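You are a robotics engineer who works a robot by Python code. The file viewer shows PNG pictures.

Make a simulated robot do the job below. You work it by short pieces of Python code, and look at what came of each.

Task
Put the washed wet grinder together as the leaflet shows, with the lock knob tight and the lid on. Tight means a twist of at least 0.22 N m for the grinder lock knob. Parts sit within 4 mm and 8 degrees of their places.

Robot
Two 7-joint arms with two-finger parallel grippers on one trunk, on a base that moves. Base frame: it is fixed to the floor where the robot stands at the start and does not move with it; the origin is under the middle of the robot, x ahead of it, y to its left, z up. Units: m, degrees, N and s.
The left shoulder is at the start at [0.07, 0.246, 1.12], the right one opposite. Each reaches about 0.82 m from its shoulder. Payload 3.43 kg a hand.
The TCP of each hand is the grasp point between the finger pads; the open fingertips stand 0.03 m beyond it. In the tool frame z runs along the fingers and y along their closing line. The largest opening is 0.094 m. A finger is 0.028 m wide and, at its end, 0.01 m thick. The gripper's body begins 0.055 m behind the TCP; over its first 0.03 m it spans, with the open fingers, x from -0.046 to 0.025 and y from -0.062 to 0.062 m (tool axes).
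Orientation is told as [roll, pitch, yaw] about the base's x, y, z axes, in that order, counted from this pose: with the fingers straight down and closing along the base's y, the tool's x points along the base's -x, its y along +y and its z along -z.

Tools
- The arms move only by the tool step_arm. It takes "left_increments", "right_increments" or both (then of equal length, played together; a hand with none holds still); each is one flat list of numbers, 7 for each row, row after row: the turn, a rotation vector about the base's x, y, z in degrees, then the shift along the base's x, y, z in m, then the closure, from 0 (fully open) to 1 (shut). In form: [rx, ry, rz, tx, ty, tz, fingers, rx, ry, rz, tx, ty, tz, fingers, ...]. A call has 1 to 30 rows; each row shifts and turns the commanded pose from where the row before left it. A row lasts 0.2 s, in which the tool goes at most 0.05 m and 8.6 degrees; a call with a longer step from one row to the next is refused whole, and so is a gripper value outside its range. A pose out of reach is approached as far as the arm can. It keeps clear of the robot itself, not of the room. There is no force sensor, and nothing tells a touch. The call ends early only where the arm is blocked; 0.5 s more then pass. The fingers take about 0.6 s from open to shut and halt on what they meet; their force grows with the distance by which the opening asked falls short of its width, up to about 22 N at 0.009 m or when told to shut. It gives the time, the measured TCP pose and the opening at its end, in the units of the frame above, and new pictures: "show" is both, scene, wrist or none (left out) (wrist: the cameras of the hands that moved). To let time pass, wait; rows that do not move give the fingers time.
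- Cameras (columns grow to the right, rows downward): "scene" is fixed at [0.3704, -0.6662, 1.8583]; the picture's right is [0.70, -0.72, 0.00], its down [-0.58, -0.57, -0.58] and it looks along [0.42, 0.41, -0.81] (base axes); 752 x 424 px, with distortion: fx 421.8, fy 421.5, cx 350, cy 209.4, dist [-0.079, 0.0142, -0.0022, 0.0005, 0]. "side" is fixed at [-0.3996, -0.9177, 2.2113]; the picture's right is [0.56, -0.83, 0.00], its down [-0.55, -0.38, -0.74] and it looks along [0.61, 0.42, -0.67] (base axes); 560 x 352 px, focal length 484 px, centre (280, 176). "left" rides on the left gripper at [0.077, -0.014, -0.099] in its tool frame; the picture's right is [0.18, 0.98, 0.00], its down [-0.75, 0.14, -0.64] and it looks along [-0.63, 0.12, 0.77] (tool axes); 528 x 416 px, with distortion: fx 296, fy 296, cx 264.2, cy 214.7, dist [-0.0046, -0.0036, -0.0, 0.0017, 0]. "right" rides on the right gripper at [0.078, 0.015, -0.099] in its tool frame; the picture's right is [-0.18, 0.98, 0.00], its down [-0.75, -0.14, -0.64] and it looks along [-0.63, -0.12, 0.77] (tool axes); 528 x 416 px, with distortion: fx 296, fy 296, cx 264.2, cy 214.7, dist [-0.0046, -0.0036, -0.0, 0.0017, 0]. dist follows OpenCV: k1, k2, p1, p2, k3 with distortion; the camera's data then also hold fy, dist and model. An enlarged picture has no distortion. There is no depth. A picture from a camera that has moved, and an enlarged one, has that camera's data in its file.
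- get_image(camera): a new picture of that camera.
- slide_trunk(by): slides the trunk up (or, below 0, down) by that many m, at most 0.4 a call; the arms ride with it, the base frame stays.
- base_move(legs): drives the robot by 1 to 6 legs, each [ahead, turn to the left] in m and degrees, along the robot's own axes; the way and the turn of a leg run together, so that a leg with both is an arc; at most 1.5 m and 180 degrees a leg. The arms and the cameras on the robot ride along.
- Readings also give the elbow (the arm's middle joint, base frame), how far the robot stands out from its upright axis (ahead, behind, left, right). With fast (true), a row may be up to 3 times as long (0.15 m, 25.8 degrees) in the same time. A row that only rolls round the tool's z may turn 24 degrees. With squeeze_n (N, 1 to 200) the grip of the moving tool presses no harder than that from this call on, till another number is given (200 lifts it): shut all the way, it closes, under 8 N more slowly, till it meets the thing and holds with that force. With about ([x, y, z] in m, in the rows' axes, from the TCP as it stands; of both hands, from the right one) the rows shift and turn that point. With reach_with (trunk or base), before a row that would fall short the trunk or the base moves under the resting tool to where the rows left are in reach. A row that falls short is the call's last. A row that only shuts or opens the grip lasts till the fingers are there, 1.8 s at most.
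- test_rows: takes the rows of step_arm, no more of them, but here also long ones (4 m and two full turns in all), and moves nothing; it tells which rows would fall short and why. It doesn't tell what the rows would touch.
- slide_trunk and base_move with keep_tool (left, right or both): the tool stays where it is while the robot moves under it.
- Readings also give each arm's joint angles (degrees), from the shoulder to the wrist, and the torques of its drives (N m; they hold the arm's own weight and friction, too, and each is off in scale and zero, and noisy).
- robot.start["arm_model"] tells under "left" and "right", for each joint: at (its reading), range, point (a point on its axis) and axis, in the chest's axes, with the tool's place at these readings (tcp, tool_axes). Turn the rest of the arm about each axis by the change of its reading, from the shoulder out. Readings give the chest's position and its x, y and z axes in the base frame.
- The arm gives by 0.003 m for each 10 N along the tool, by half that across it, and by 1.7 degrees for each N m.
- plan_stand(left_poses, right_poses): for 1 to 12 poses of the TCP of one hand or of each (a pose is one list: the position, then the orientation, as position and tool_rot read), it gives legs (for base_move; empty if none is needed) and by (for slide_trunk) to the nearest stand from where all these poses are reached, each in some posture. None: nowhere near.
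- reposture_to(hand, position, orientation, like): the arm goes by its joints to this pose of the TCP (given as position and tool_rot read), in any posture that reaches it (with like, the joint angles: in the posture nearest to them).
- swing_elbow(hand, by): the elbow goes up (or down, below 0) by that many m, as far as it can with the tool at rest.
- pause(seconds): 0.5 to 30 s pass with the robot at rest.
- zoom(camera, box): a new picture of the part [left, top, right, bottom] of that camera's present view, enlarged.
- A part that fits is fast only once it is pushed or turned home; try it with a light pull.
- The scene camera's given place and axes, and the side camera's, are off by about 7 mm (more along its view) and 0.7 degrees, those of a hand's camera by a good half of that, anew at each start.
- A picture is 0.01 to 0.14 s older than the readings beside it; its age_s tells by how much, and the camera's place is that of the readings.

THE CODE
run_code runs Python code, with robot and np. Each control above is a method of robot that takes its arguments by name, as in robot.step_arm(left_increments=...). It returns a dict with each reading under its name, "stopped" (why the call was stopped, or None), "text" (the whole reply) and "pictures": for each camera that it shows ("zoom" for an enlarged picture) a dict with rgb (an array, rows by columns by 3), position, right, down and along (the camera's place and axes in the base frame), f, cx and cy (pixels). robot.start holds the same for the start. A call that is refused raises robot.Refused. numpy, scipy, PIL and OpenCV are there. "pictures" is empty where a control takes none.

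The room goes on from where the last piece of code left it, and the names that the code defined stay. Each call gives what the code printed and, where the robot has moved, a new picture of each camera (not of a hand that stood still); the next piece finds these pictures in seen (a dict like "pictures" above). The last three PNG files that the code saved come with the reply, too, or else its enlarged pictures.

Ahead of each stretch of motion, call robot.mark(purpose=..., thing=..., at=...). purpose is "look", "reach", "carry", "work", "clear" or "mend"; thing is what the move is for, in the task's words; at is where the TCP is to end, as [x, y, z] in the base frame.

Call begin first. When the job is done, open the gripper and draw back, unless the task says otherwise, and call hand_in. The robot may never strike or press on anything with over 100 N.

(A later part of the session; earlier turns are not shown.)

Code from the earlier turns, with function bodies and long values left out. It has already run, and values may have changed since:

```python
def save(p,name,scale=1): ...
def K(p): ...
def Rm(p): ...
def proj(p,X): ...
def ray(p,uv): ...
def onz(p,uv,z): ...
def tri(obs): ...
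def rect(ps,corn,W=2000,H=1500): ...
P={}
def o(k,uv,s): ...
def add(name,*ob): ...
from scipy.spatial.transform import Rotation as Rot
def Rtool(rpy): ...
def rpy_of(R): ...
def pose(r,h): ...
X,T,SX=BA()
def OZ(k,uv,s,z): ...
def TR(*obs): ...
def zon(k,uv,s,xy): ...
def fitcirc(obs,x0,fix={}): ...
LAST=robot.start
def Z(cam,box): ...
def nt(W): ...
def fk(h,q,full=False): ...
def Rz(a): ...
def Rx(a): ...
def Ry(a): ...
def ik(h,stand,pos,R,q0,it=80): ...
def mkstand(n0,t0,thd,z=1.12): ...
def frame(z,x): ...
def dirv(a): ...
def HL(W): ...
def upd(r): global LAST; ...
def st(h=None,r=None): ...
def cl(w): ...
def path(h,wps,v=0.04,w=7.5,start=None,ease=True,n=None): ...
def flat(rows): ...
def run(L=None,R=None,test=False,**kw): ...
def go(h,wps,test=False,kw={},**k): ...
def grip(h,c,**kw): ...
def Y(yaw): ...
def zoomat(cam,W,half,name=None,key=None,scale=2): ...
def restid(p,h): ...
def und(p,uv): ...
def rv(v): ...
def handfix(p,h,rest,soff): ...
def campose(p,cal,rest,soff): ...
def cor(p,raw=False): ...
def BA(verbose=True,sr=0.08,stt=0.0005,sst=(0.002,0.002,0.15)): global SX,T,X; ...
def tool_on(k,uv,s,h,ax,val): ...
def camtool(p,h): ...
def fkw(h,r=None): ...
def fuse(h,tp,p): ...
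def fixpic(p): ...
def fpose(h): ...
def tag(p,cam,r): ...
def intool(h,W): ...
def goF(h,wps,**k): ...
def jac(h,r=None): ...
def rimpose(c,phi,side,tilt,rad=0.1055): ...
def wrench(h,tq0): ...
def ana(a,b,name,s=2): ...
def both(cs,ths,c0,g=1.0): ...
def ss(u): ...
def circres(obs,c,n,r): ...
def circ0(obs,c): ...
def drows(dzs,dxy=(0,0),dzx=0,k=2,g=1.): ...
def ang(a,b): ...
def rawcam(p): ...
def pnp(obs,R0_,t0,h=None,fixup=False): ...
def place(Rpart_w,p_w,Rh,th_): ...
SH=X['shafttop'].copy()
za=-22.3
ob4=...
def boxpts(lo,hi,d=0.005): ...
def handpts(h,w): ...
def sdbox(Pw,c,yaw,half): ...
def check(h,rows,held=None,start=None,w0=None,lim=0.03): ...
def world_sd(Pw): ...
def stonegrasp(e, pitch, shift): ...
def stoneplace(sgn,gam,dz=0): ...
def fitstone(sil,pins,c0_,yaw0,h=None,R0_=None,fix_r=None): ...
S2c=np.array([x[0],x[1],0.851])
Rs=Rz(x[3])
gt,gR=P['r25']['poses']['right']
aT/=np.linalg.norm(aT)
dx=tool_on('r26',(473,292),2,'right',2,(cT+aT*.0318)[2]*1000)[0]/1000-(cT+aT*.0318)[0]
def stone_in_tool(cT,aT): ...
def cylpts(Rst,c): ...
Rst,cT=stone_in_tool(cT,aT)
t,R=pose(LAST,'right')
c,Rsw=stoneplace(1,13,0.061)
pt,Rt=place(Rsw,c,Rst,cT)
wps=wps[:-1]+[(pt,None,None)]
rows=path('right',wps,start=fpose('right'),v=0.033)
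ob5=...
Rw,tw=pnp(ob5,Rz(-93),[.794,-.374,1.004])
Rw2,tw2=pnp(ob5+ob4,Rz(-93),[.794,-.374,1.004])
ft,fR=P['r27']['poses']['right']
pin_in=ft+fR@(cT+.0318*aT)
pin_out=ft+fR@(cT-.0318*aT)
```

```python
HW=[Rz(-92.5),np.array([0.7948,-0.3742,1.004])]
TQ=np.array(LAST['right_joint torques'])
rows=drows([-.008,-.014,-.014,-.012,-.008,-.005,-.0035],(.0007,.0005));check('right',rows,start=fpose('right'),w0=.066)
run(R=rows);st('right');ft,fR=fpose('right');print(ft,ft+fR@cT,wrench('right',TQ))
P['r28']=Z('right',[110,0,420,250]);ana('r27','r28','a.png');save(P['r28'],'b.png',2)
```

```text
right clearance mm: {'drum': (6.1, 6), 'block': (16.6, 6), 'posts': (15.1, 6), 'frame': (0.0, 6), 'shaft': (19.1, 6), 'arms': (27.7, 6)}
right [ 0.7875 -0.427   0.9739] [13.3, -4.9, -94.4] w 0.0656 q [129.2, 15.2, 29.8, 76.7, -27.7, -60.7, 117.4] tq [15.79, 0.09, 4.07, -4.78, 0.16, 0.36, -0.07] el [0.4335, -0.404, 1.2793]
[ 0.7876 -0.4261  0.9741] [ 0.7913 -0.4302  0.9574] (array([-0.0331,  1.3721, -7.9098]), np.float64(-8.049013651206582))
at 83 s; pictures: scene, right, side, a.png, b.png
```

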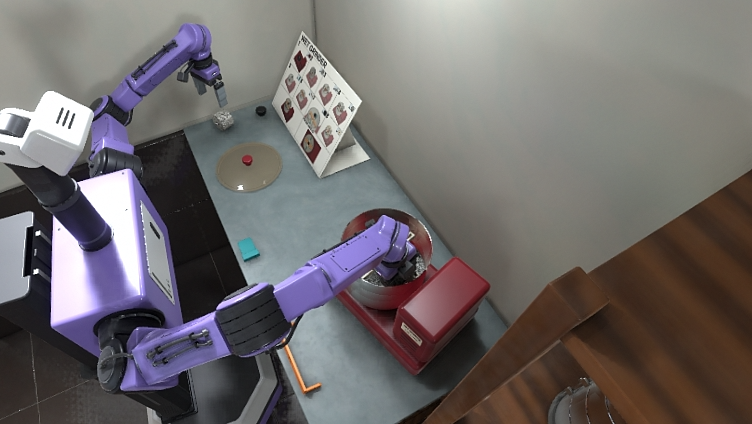

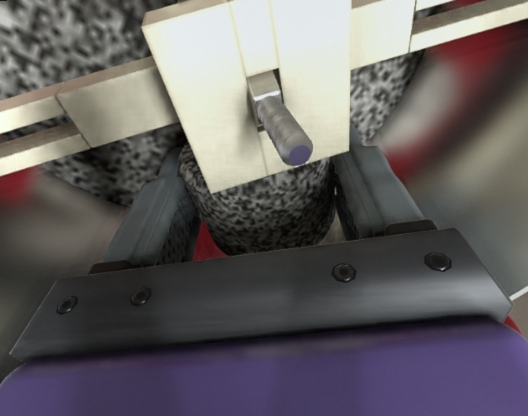

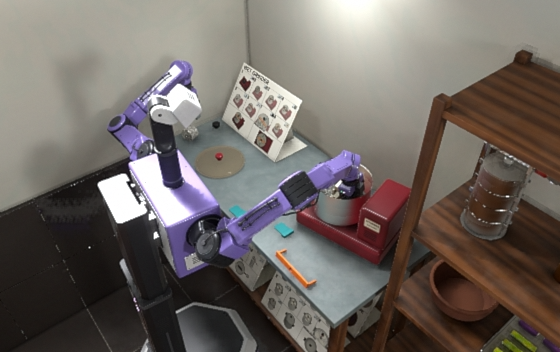

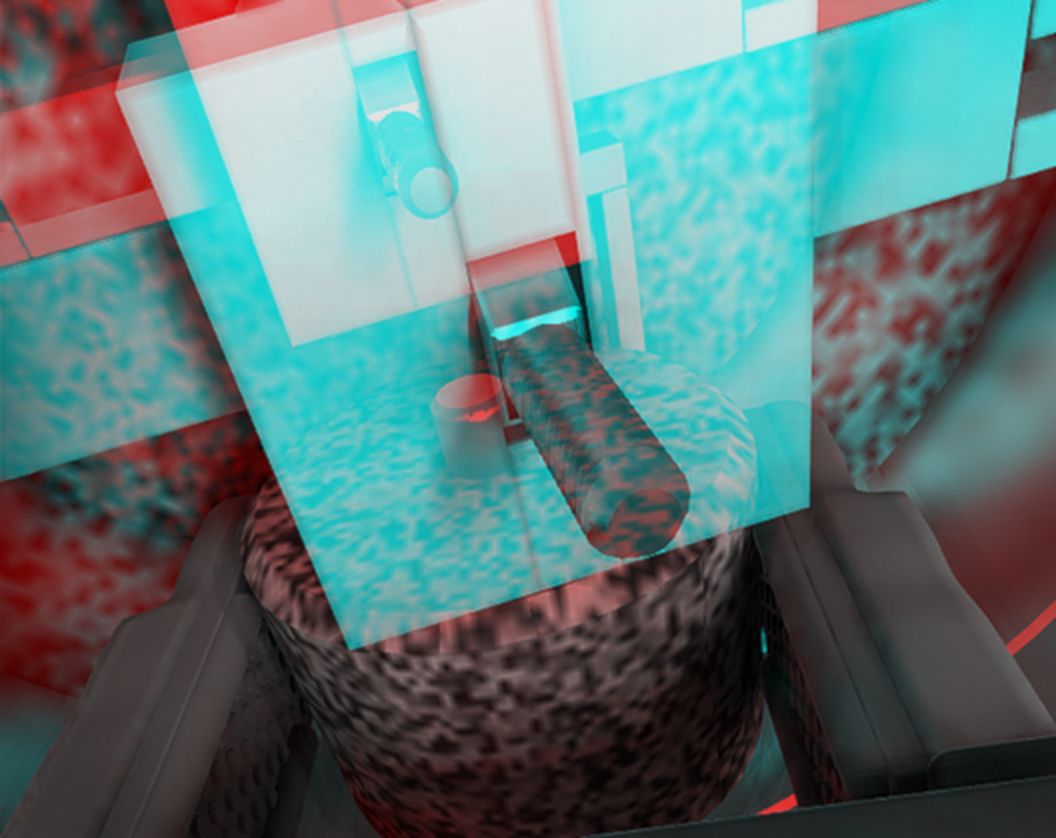

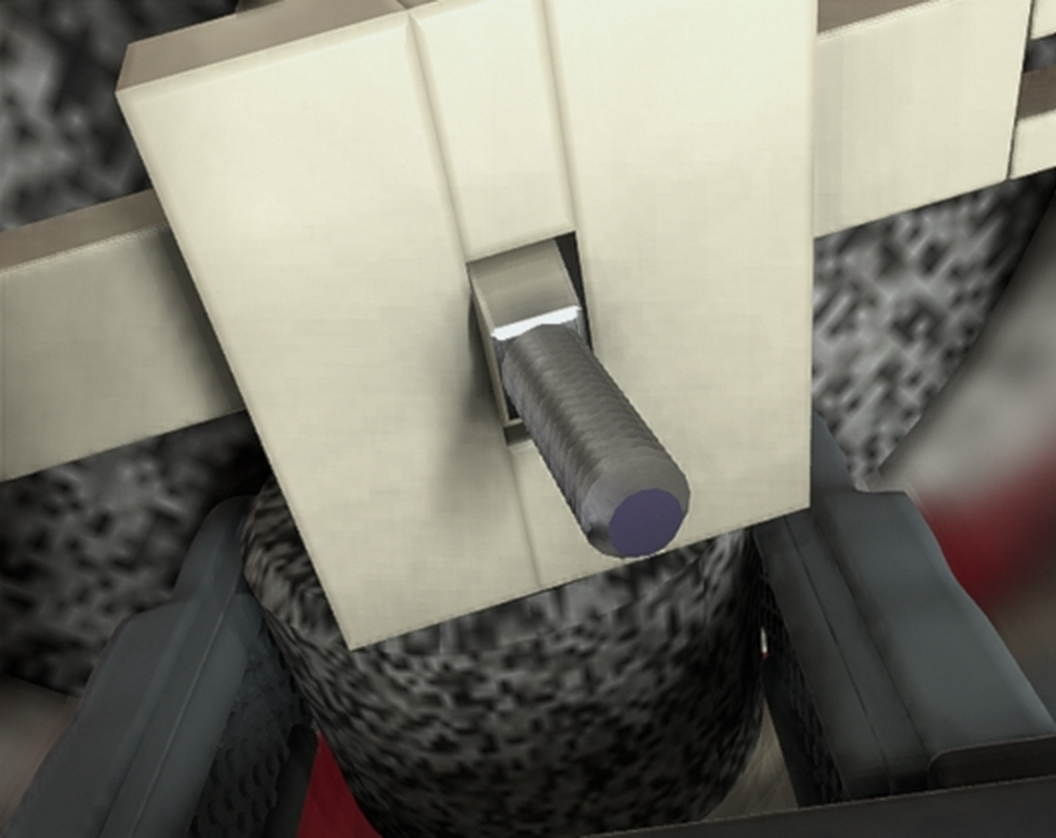

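```python
robot.mark(purpose='clear',thing='roller stone',at=[0.775,-0.42,1.09])
run(R=[[0]*6+[cl(0.076)]])
t,R=pose(LAST,'right')
W1=np.array([0.5992,-0.0432,0.85])
wps=[(t-0.035*R[:,2],None,None),(t-0.035*R[:,2]+[0,0.005,0.085],None,None),([0.70,-0.29,1.11],Y(-35),cl(0.062)),([0.625,-0.14,1.05],Y(35),None),(W1+[0,0,.11],Y(72),None),(W1+[0,0,.05],None,None)]
rows=path('right',wps,w=8.2);print(len(rows));check('right',rows);rr=run(R=rows,test=True)
```

```text
27
right clearance mm: {'drum': (6.7, 0), 'shaft': (17.9, 0), 'block': (16.8, 0), 'frame': (5.2, 0), 'posts': (17.5, 0), 'arms': (26.3, 0)}
27 rows: every row is in reach
at 84 s; pictures: scene, right, side
```

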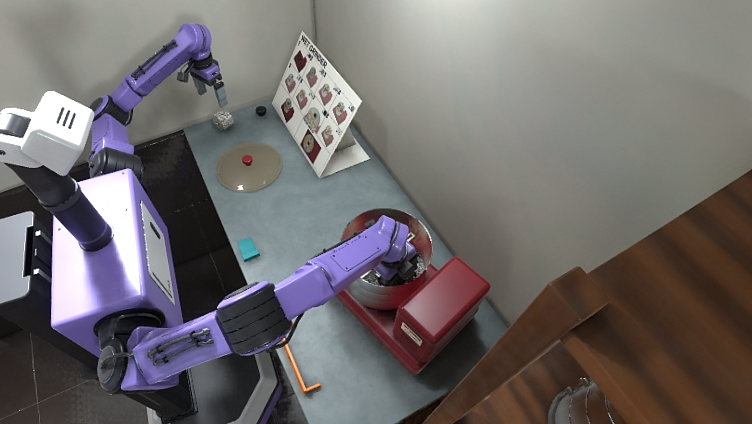

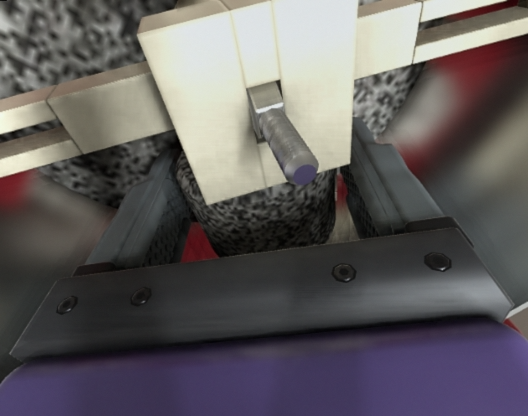

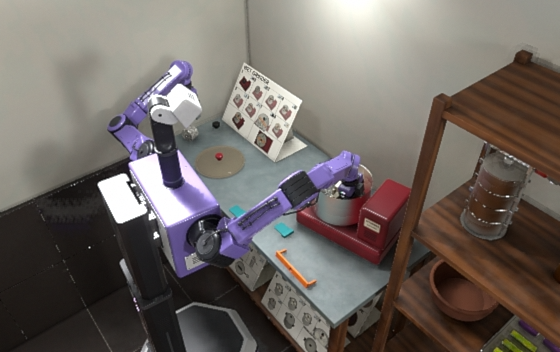

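```python
run(R=rows[:4]) if False else None
robot.mark(purpose='reach',thing='wiper',at=list(map(float,W1)))
run(R=rows);st('right')
zoomat('right',W1-[0,0,.025]+0.02*dirv(72),110,'a.png','r29')
zoomat('scene',[SH[0],SH[1],0.99],62,'b.png','s29',1.6)
zoomat('side',[SH[0],SH[1],0.99],46,'c.png','d29',2)
```

```text
right [ 0.5975 -0.0437  0.9019] [0.1, 0.2, 72.1] w 0.0619 q [110.2, 0.4, 71.7, 108.4, -52.4, -79.9, 28.5] tq [11.57, 3.5, 7.16, -2.48, 0.13, 0.01, -0.09] el [0.5058, -0.3382, 1.2134]
at 91 s; pictures: scene, right, side, a.png, b.png, c.png
```

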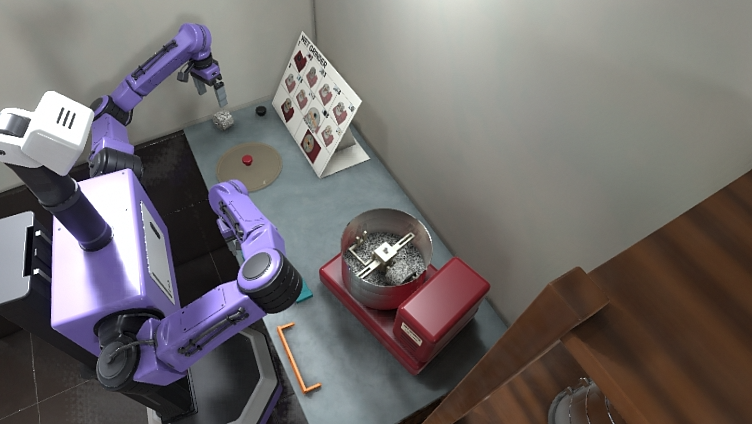

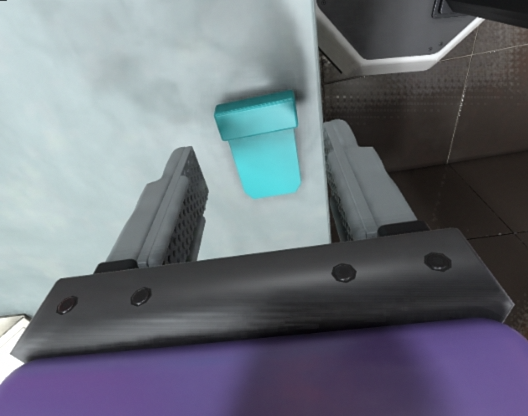

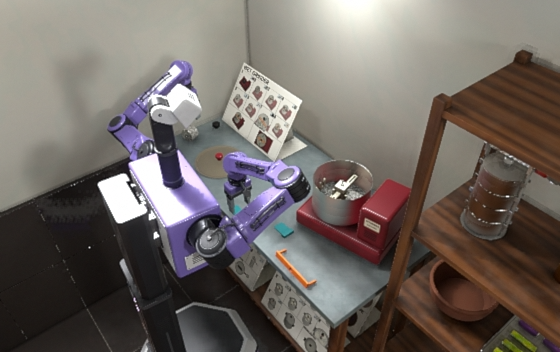

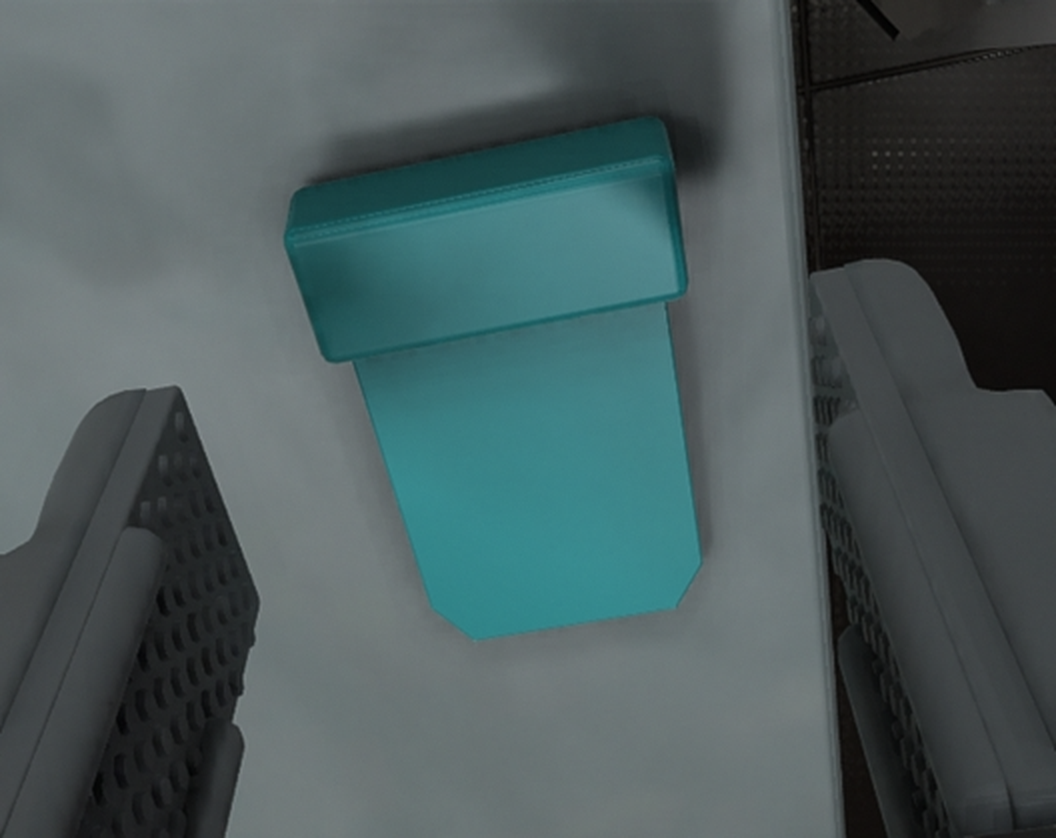

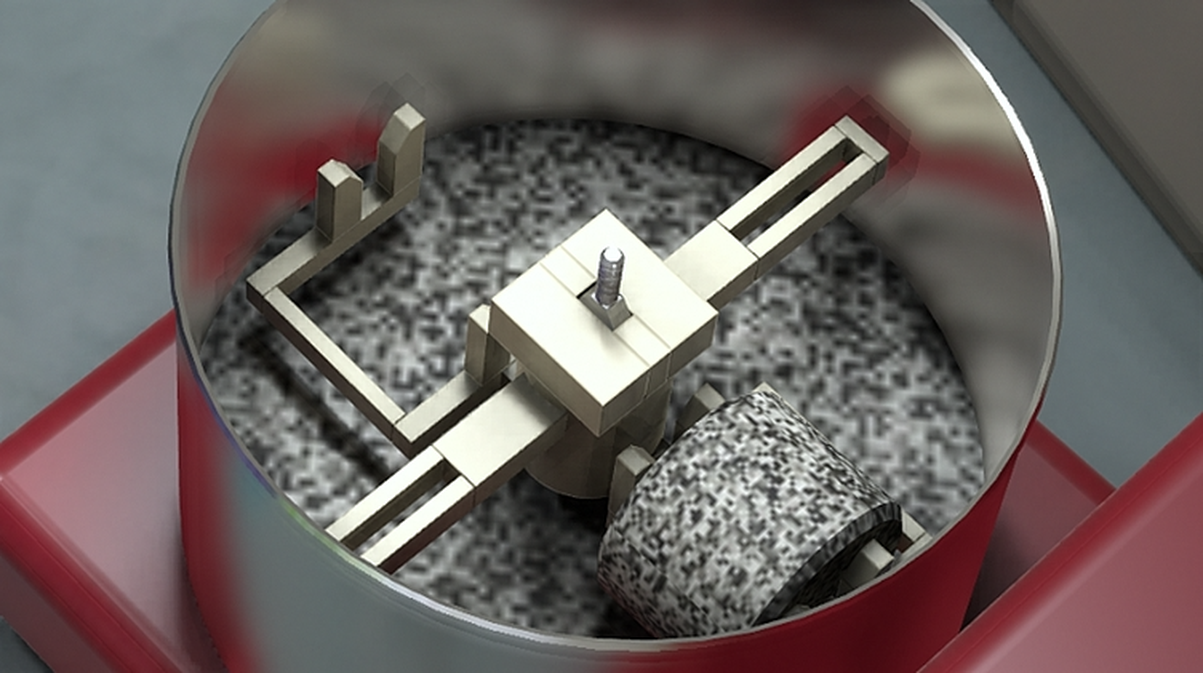

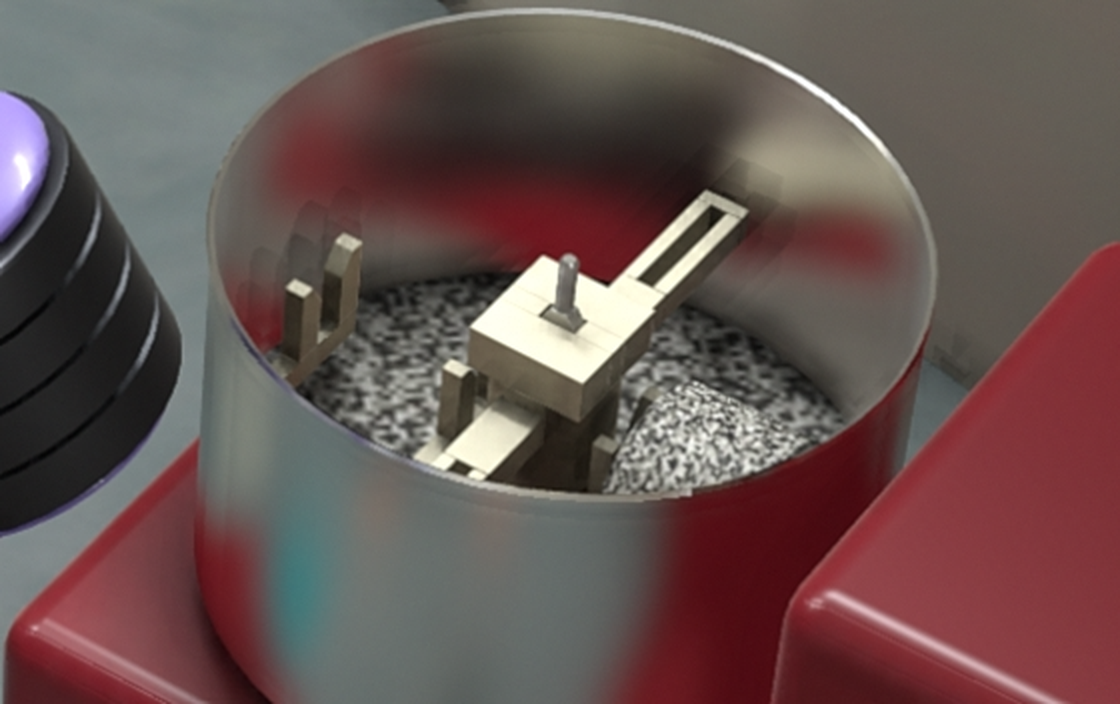

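```python
V={}
for n,a,b in [('a',(327,351),(677,607)),('b',(428,310),(477,640)),('c',(447,320),(432,607)),('hn_in',(361,482),(686,292)),('hf_in',(506,419),(328,360)),('hf_out',(528,459),(286,238)),('hn_out',(380,526),(672,162)),('hf_bot',(533,484),(295,189)),('hn_bot',(390,546),(660,117)),('bl_n',(366,476),(666,304)),('bl_f',(497,421),(355,363))]:
    V[n],e=TR(o('s_w1b',a,1.6),o('r29',b,2));print(n,V[n],round(e[0]*1000,1),intool('right',V[n]))
print(X['tabL'],X['tabR'],X['w1a'],X['b3'])
```

```text
a [0.6015 0.0158 0.8232] 0.3 [-57.868   14.7188  77.9394]
b [0.6356 0.013  0.8125] 0.2 [-65.6881 -18.6058  88.5645]
c [ 0.6342 -0.0025  0.8243] 0.5 [-50.4889 -22.0977  76.8436]
hn_in [ 0.5786 -0.0349  0.8335] 0.5 [-2.522  20.9461 67.8625]
hf_in [ 0.6235 -0.047   0.8305] 0.3 [ -4.84   -25.5091  70.774 ]
hf_out [ 0.6192 -0.0631  0.831 ] 0.5 [ 11.8112 -26.3311  70.3483]
hn_out [ 0.5739 -0.0492  0.8306] 0.7 [12.5708 21.0096 70.7635]
hf_bot [ 0.6174 -0.0654  0.8215] 0.2 [ 14.4972 -25.3818  79.8717]
hn_bot [ 0.5735 -0.052   0.8225] 0.7 [15.319  20.5392 78.9341]
bl_n [ 0.5812 -0.0343  0.8331] 0.2 [-3.9108 18.6374 68.2278]
bl_f [ 0.6219 -0.0437  0.8272] 0.4 [ -7.4806 -22.9403  74.0716]
[0.7491 0.5592 0.818 ] [ 0.3901 -0.5817  0.8181] [0.6111 0.0454 0.8228] [ 0.5099 -0.2707  0.8203]
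at 91 s; pictures: none, as the robot has not moved
```

```python
hcn=np.mean([OZ('r29',u,2,.831) for u in [(686,292),(328,360),(286,238),(672,162)]],axis=0);print(hcn)
g=np.array([hcn[0],hcn[1],0.8482])+0.002*dirv(72.9)
goF('right',[(g+[0,0,.02],Y(72.9),None),(g,None,None)],n=5)
print(fpose('right')[0]);TQ=np.array(LAST['right_joint torques'])
bw=[170,100,370,260]
P['r30a']=Z('right',bw)
grip('right',1.0,squeeze_n=12)
P['r30']=Z('right',bw)
robot.mark(purpose='carry',thing='wiper',at=[0.60,-0.043,0.86])
run(R=drows([.003,.005,.004]));st('right')
P['r31']=Z('right',bw);ana('r30','r31','a.png');save(P['r31'],'b.png',2);ana('r30a','r30','c.png')
```

```text
[ 0.5983 -0.0482  0.831 ]
right [ 0.6006 -0.0459  0.8493] [0.0, 0.2, 72.7] w 0.0614 q [105.1, -1.4, 66.8, 106.7, -59.9, -75.3, 27.2] tq [9.55, 1.62, 5.43, -1.06, 0.11, 0.36, -0.14] el [0.5137, -0.3369, 1.1841]
[ 0.5999 -0.0461  0.85  ]
right [ 0.6005 -0.0456  0.8493] [0.0, -0.1, 72.7] w 0.0475 q [105.1, -1.3, 66.9, 106.9, -60.1, -75.1, 27.3] tq [10.28, 1.26, 5.09, -1.29, 0.13, 0.29, 0.03] el [0.5137, -0.3369, 1.1841]
right [ 0.6008 -0.0481  0.8583] [0.0, -0.1, 72.7] w 0.0473 q [106.3, -0.7, 67.5, 107.4, -58.7, -75.6, 27.1] tq [12.93, 3.1, 7.55, -1.64, 0.2, -0.05, -0.07] el [0.5101, -0.3409, 1.1915]
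at 94 s; pictures: scene, right, side, a.png, b.png, c.png
```

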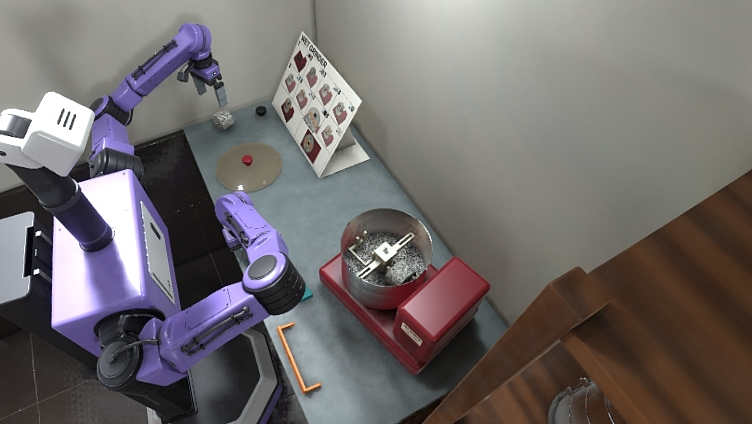

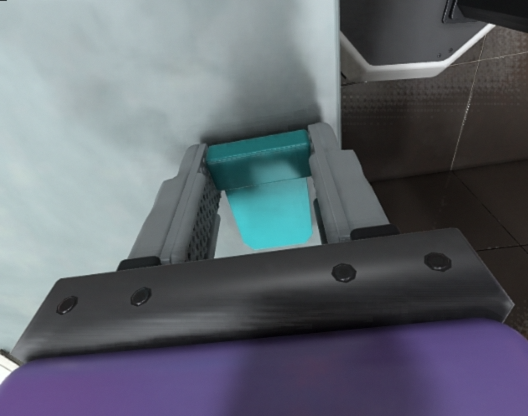

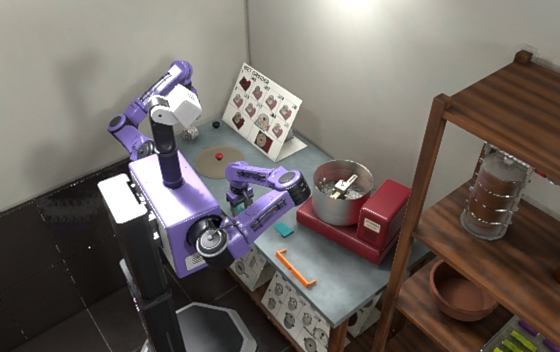

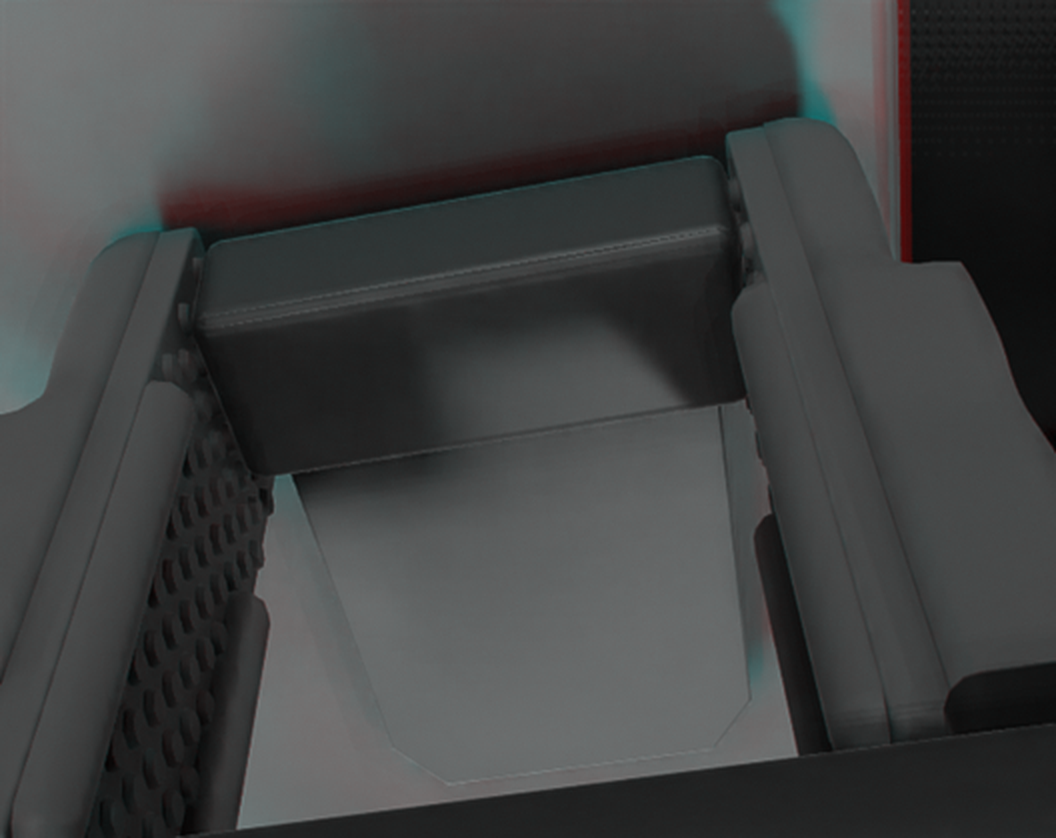

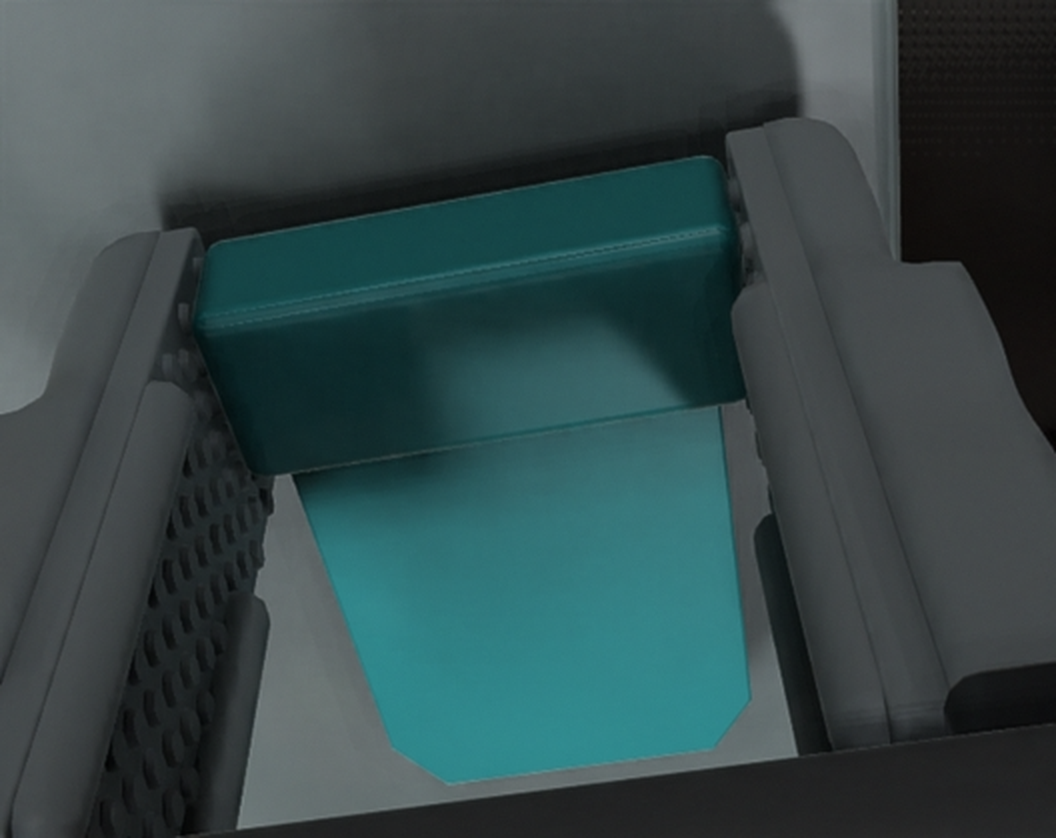

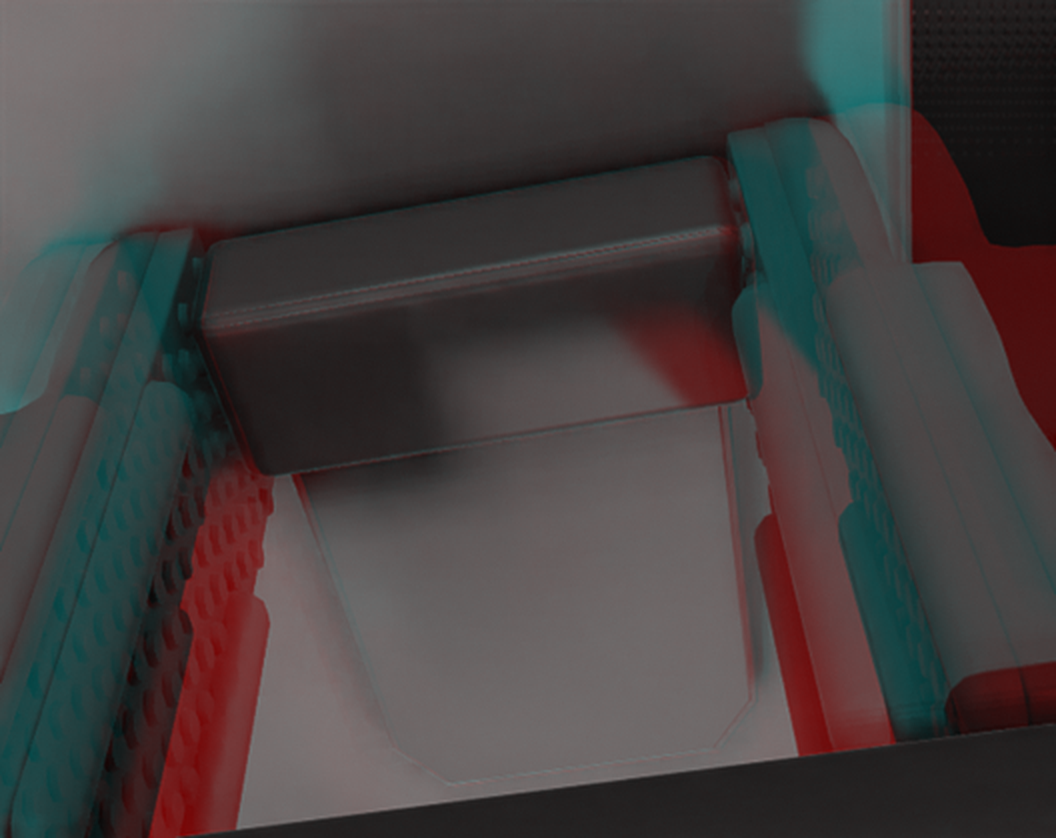

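```python
zoomat('left',[0.86,0.455,.853],90,'a.png','l32')
x=fitstone([('l16',[(343,295),(298,510),(748,405),(668,630)],2),('l1_stone',[(551,180),(509,320),(808,240),(755,370)],2),('l_stone',[(508,235),(473,380)],2),('s_knob',[(335,238),(405,190),(450,382),(515,337)],1.6)],
 [('l16',(574,248),2,-1),('l1_stone',(698,142),2,-1),('l_stone',(683,215),2,-1),('s_knob',(355,335),1.6,-1),('d_knob',(570,506),2,-1)],[.863,.455,.851],7,fix_r=(.033,.0318))
S1c=np.array([x[0],x[1],.851]);S1y=x[3]
ob6=[('s29',(491,300),1.6,(-20,-20,0)),('s29',(606,209),1.6,(-20,20,0)),('s29',(718,311),1.6,(20,20,0)),('s29',(603,407),1.6,(20,-20,0)),('s29',(846,115),1.6,(-7.85,98.9,za)),('s29',(889,155),1.6,(7.85,98.9,za)),('s29',(475,487),1.6,(7.85,-50,za)),('s29',(247,279),1.6,(-88.1,-41.1,-54.3)),
('d29',(708,190),2,(-7.85,98.9,za)),('d29',(748,211),2,(7.85,98.9,za)),('d29',(583,385),2,(20,-20,0)),('d29',(542,254),2,(-20,20,0)),('d29',(469,326),2,(-20,-20,0))]
Rw,tw=pnp(ob6,Rz(-93),[.794,-.374,1.004])
HW=[Rz(-93.5),np.array([0.7945,-0.3742,1.004])]
def stoneplace2(gam,dz=0): return HW[1]+HW[0]@[-.0565,0,-.0475+dz],HW[0]@Rz(180)@Rx(gam)
for gam,e,pit,sh in [(14,.012,0,0),(14,.012,-2,0),(14,.012,-3,0),(14,.012,-4,0),(14,.012,0,-.003),(14,.011,-3,0)]:
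    c,Rs=stoneplace2(gam);tg,Rg=stonegrasp(e,pit,sh);t,R=c+Rs@tg,Rs@Rg
    print(gam,e,pit,sh,t,R[:,2],[{k:round(float(v.min())*1000,1) for k,v in world_sd(handpts('left',w)@R.T+t).items() if v.min()<.012} for w in(.066,.076)])
```

```text
stone [0.8643 0.4552 0.8516 6.4154 0.0989 0.033  0.0318] [-0.1  0.1  0.2  0.7 -0.2  0.1  0.4 -0.1  0.3 -0.  -0.4 -0.3  0.1  0.5
 -0.1 -0.3  0.2  0.1  0.6  0.1  0.9 -0.1 -0.3  0.8  0.2  0.1 -0. ]
pnp res mm 0.75 rot [ 0.4   0.06 -1.06] t [ 793.9 -373.9 1003.6]
14 0.012 0 0 [ 0.8023 -0.3181  0.974 ] [-0.2415  0.0148 -0.9703] [{'drum': -1.5, 'shaft': 10.4, 'frame': 3.4}, {'drum': -1.5, 'shaft': 10.4, 'frame': 4.3}]
14 0.012 -2 0 [ 0.8023 -0.3187  0.974 ] [-0.2392  0.0496 -0.9697] [{'drum': -0.9, 'shaft': 7.6, 'frame': 2.9}, {'drum': -0.9, 'shaft': 7.6, 'frame': 3.9}]
14 0.012 -3 0 [ 0.8022 -0.319   0.9739] [-0.2379  0.067  -0.969 ] [{'drum': 0.2, 'shaft': 6.3, 'frame': 2.6}, {'drum': 0.2, 'shaft': 6.3, 'frame': 3.7}]
14 0.012 -4 0 [ 0.8022 -0.3193  0.9739] [-0.2366  0.0844 -0.9679] [{'drum': 1.3, 'shaft': 5.0, 'frame': 2.4}, {'drum': 1.3, 'shaft': 5.0, 'frame': 3.4}]
14 0.012 0 -0.003 [ 0.8021 -0.3211  0.974 ] [-0.2415  0.0148 -0.9703] [{'drum': -0.8, 'shaft': 8.9, 'frame': 3.4}, {'drum': -0.8, 'shaft': 8.9, 'frame': 4.3}]
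14 0.011 -3 0 [ 0.8025 -0.3191  0.9749] [-0.2379  0.067  -0.969 ] [{'drum': 0.1, 'shaft': 7.2, 'frame': 3.6}, {'drum': 0.1, 'shaft': 7.2, 'frame': 4.6}]
at 94 s; pictures: a.png
```

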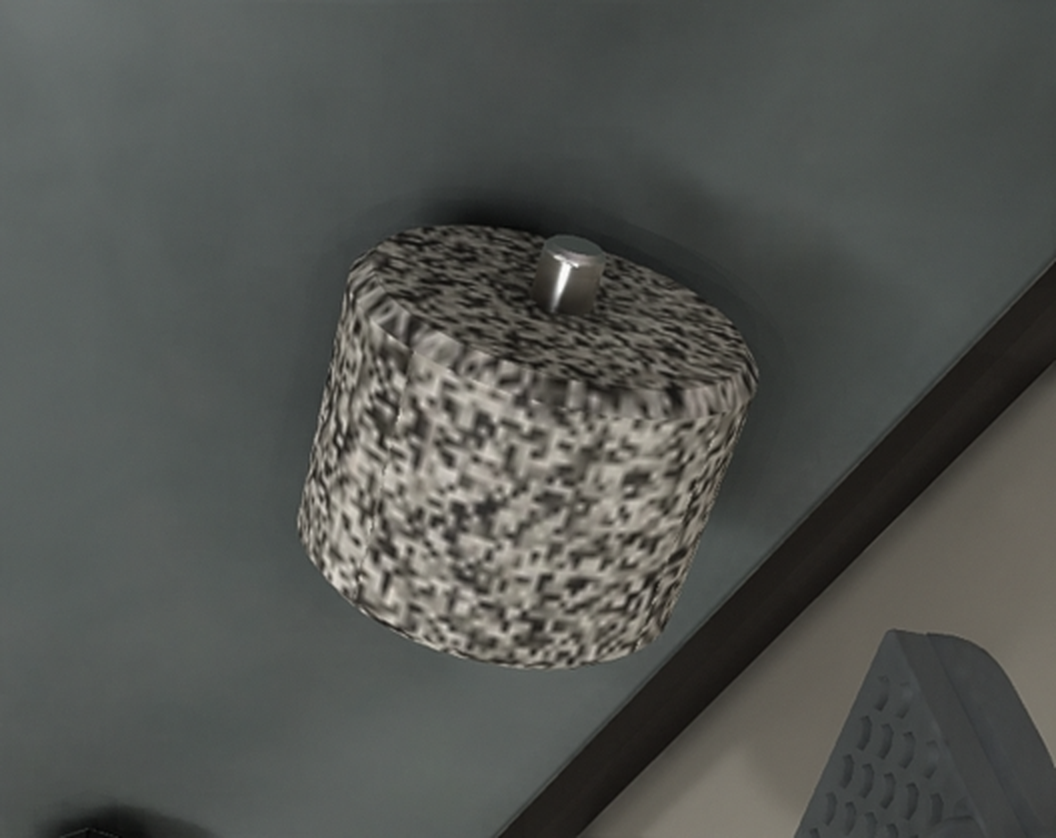

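```python
res=[]
HP=[handpts('left',w) for w in(.066,.076)]
for gam in(8,10,12,13):
  for e in(.010,.011,.012):
    for pit in(-3,-5,-7):
      for sh in(0,-.002,-.004):
        c,Rs=stoneplace2(gam);tg,Rg=stonegrasp(e,pit,sh);t,R=c+Rs@tg,Rs@Rg
        d=[{k:v.min()*1000 for k,v in world_sd(hp@R.T+t).items()} for hp in HP];m={k:round(float(min(d[0][k],d[1][k])),1) for k in('drum','shaft','frame')}
        res.append((min(m['drum'],m['shaft'],m['frame']*3),gam,e,pit,sh,m))
for r_ in sorted(res,key=lambda a:-a[0])[:12]: print(r_)
print([r_ for r_ in sorted(res,key=lambda a:-a[0]) if r_[2]==.012][:3])
```

```text
(6.9, 10, 0.01, -3, -0.004, {'drum': 7.0, 'shaft': 6.9, 'frame': 2.6})
(5.699999999999999, 10, 0.011, -3, -0.004, {'drum': 7.1, 'shaft': 5.9, 'frame': 1.9})
(5.6, 10, 0.011, -3, -0.002, {'drum': 5.6, 'shaft': 5.9, 'frame': 1.9})
(5.5, 10, 0.01, -3, -0.002, {'drum': 5.5, 'shaft': 6.9, 'frame': 2.6})
(5.5, 13, 0.01, -5, -0.004, {'drum': 5.9, 'shaft': 5.5, 'frame': 3.6})
(5.2, 12, 0.01, -5, -0.002, {'drum': 5.7, 'shaft': 5.2, 'frame': 3.1})
(5.1, 10, 0.01, -5, 0, {'drum': 6.2, 'shaft': 5.1, 'frame': 2.2})
(5.1, 10, 0.01, -5, -0.002, {'drum': 7.7, 'shaft': 5.1, 'frame': 2.2})
(5.1, 10, 0.01, -5, -0.004, {'drum': 9.1, 'shaft': 5.1, 'frame': 2.2})
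(5.1, 12, 0.01, -5, -0.004, {'drum': 7.1, 'shaft': 5.1, 'frame': 3.1})
(4.9, 12, 0.012, -3, -0.004, {'drum': 4.9, 'shaft': 5.0, 'frame': 1.7})
(4.8, 12, 0.01, -3, -0.004, {'drum': 4.8, 'shaft': 7.0, 'frame': 3.6})
[(4.9, 12, 0.012, -3, -0.004, {'drum': 4.9, 'shaft': 5.0, 'frame': 1.7}), (4.0, 13, 0.012, -3, -0.004, {'drum': 4.0, 'shaft': 5.4, 'frame': 2.1}), (3.7, 13, 0.012, -5, -0.002, {'drum': 4.7, 'shaft': 3.7, 'frame': 1.7})]
at 94 s; pictures: none, as the robot has not moved
```

```python
Rs=Rz(S1y+180);tg,Rg=stonegrasp(.0115,-3.5,-.004);tS,RS=S1c+Rs@tg,Rs@Rg;print(tS,rpy_of(RS))
wps=[(tS+[0,0,.075],RS,cl(.086)),(tS+[0,0,.05],None,None)]
rows=path('left',wps,start=fpose('left'));check('left',rows);rr=run(L=rows,test=True)
rows2=path('left',wps+[(tS,None,None)],start=fpose('left'));check('left',rows2);rr=run(L=rows2,test=True)
def curstand(): return np.array(LAST['chest position']),LAST['robot x, y, heading'][2]
q,e,el=ik('left',curstand(),tS,RS,LAST['left_joint angles'],it=16);print(q,e,el,nt(el))
```

```text
[0.8694 0.4558 0.8695] [-0.      3.5     6.4154]
left clearance mm: {'wall': (8.7, 3)}
5 rows: every row is in reach
left clearance mm: {'wall': (8.7, 3), 'table': (21.3, 5)}
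6 rows: every row is in reach
[ 152.6947  107.3557   34.6299   80.9338  -64.7615 -119.6789   52.4255] 2.2100223879549638e-16 [0.5454 0.4591 1.0467] [0.3832 0.6011 1.0467]
at 94 s; pictures: scene, side
```

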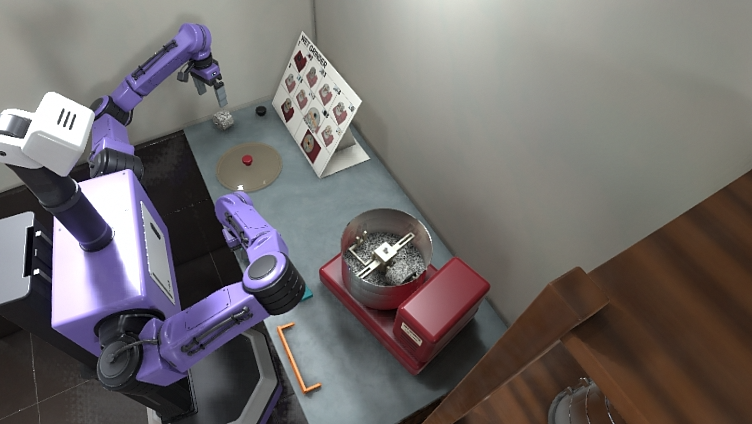

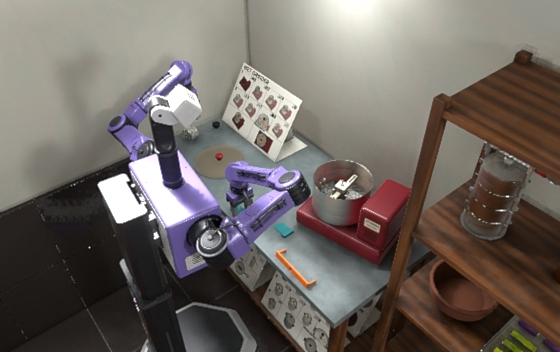

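```python
Rs=Rz(S1y+180)@Rx(-10);tS,RS=S1c+Rs@tg,Rs@Rg;print(tS,rpy_of(RS))
robot.mark(purpose='reach',thing='roller stone',at=list(map(float,tS)))
wps=[(tS-0.075*RS[:,2],RS,cl(.086)),(tS-0.055*RS[:,2],None,None)]
rows=path('left',wps,start=fpose('left'));check('left',rows);rr=run(L=rows,test=True)
if 'every row is in reach' in rr['text']:
    run(L=rows);st('left')
    zoomat('left',S1c,130,'a.png','l33')
    P['r33']=Z('right',bw);ana('r31','r33','b.png')
```

```text
[0.8697 0.4526 0.8692] [10.0183  3.4468  7.0239]
left clearance mm: {'wall': (22.3, 4)}
5 rows: every row is in reach
left [0.8733 0.443  0.9223] [10.3, 3.5, 7.2] w 0.087 q [137.9, 99.3, 47.2, 86.8, -61.1, -126.3, 64.2] tq [6.26, -12.64, 8.74, 1.11, -0.06, -0.07, 0.04] el [0.5581, 0.4627, 1.0887]
at 96 s; pictures: scene, left, side, a.png, b.png
```

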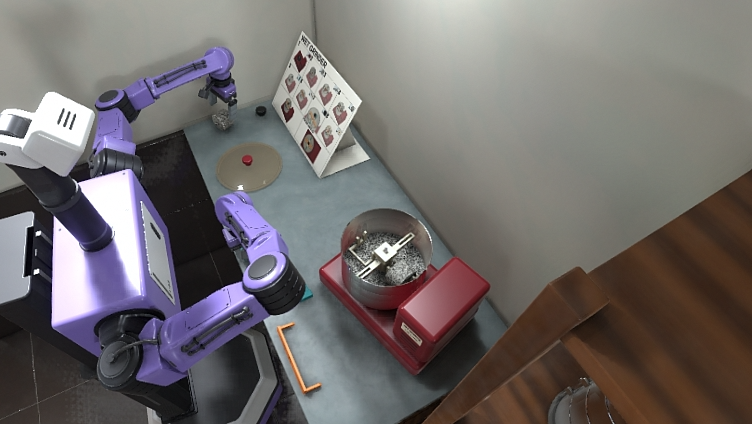

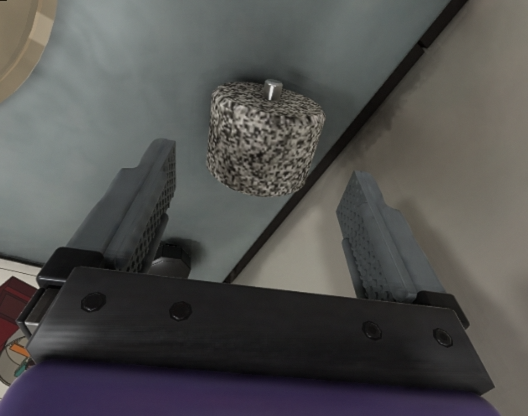

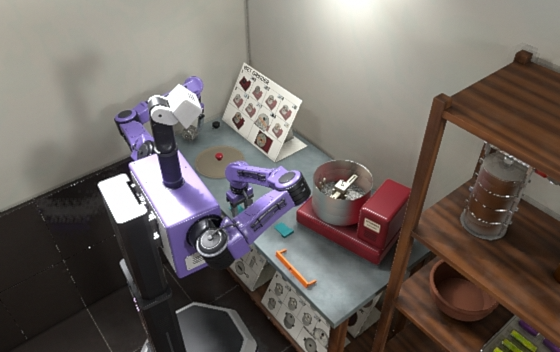

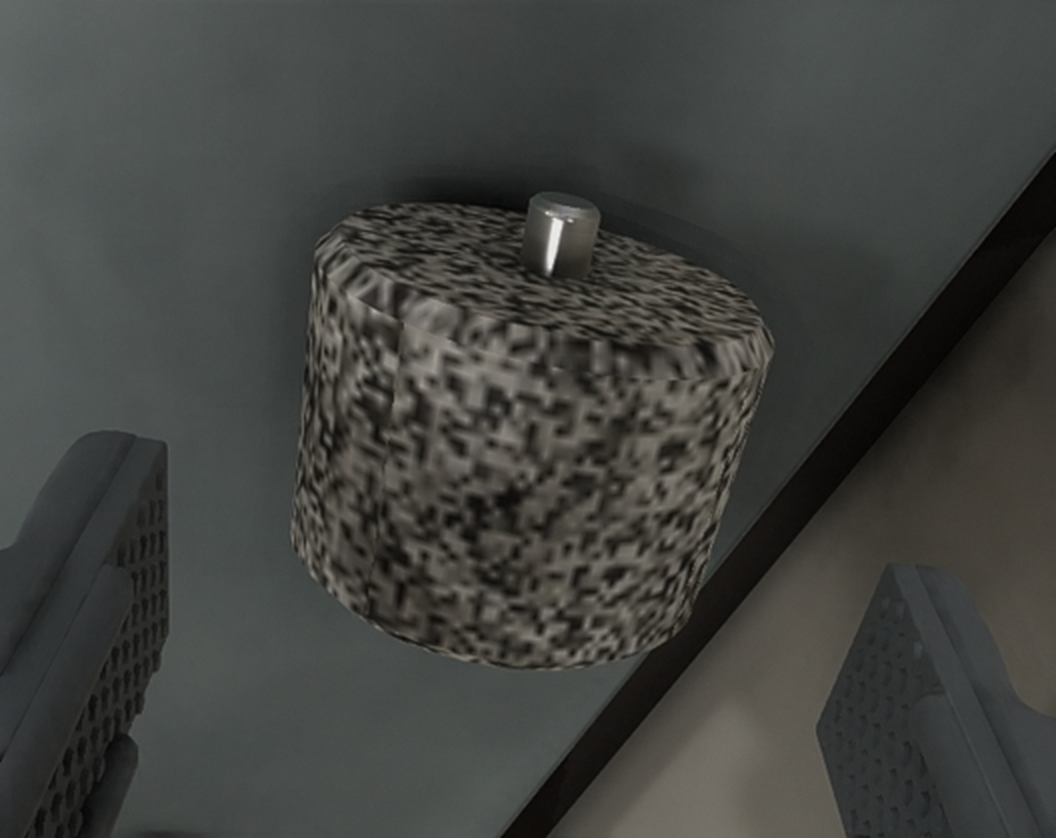

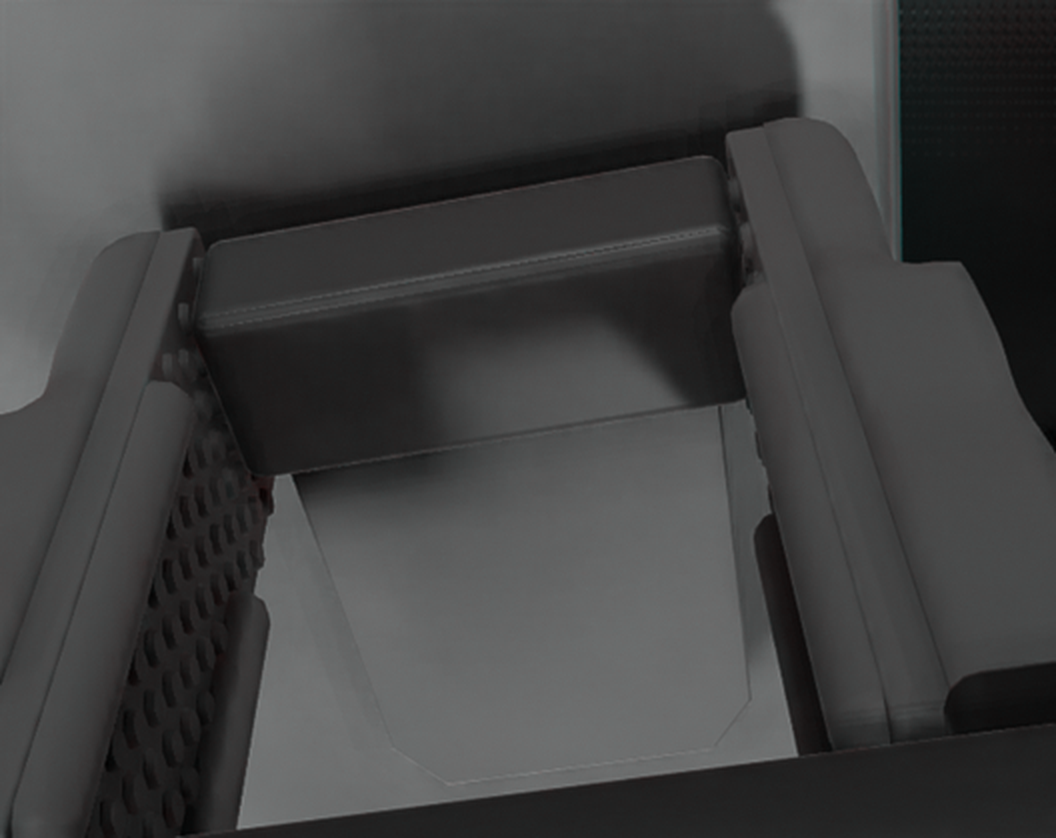

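```python
x=fitstone([('l33',[(311,290),(291,520),(767,385),(695,600)],2),('l16',[(343,295),(298,510),(748,405),(668,630)],2),('l1_stone',[(551,180),(509,320),(808,240),(755,370)],2),('s_knob',[(335,238),(405,190),(450,382),(515,337)],1.6)],
 [('l33',(565,201),2,-1),('l33',(565,201),2,-1),('l16',(574,248),2,-1),('l1_stone',(698,142),2,-1),('s_knob',(355,335),1.6,-1),('d_knob',(570,506),2,-1)],[.863,.455,.851],7,fix_r=(.033,.0318))
S1c=np.array([x[0],x[1],.8513]);S1y=x[3]
Rs=Rz(S1y+180)@Rx(-10);tS,RS=S1c+Rs@tg,Rs@Rg
rows=path('left',[(tS,RS,None)],start=fpose('left'),n=5)
run(L=rows);st('left');print(tS,fpose('left')[0])
grip('left',1.0)
bl=[110,50,420,300]
P['l34']=Z('left',bl)
robot.mark(purpose='carry',thing='roller stone',at=[0.801,-0.323,0.974])
run(L=drows([.004,.006,.005]));st('left')
P['l35']=Z('left',bl);ana('l34','l35','a.png');save(P['l35'],'b.png',2)
```

```text
stone [0.864  0.4546 0.8522 6.3073 0.0908 0.033  0.0318] [ 0.7  0.9  0.  -0.7 -0.6 -0.5  0.5  1.1 -0.4 -0.2  0.6  0.1 -0.5 -0.3
  0.1  0.5  0.7  0.3  0.7  0.3 -0.5 -0.6  0.1 -0.1  0.8 -0.2 -0.1  0.6
  0.2  0.1  0. ]
left [0.8685 0.4522 0.8698] [9.9, 3.2, 6.8] w 0.087 q [136.4, 101.3, 41.9, 85.8, -68.5, -114.3, 56.5] tq [6.08, -13.18, 8.72, 0.35, -0.02, -0.08, 0.04] el [0.5504, 0.4636, 1.0752]
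[0.8694 0.452  0.8695] [0.8688 0.4529 0.8697]
left [0.8689 0.4522 0.8698] [9.9, 3.2, 6.8] w 0.0657 q [136.4, 101.2, 41.7, 85.7, -68.4, -114.1, 56.4] tq [6.05, -13.05, 8.62, 0.58, -0.06, -0.15, 0.13] el [0.5504, 0.4636, 1.0752]
left [0.8699 0.4523 0.8851] [9.9, 3.2, 6.8] w 0.0657 q [136.4, 101.3, 44.3, 86.2, -66.7, -117.9, 58.1] tq [7.46, -13.63, 10.5, 1.4, -0.05, -0.37, 0.15] el [0.5509, 0.4645, 1.0803]
at 100 s; pictures: scene, left, side, a.png, b.png
```

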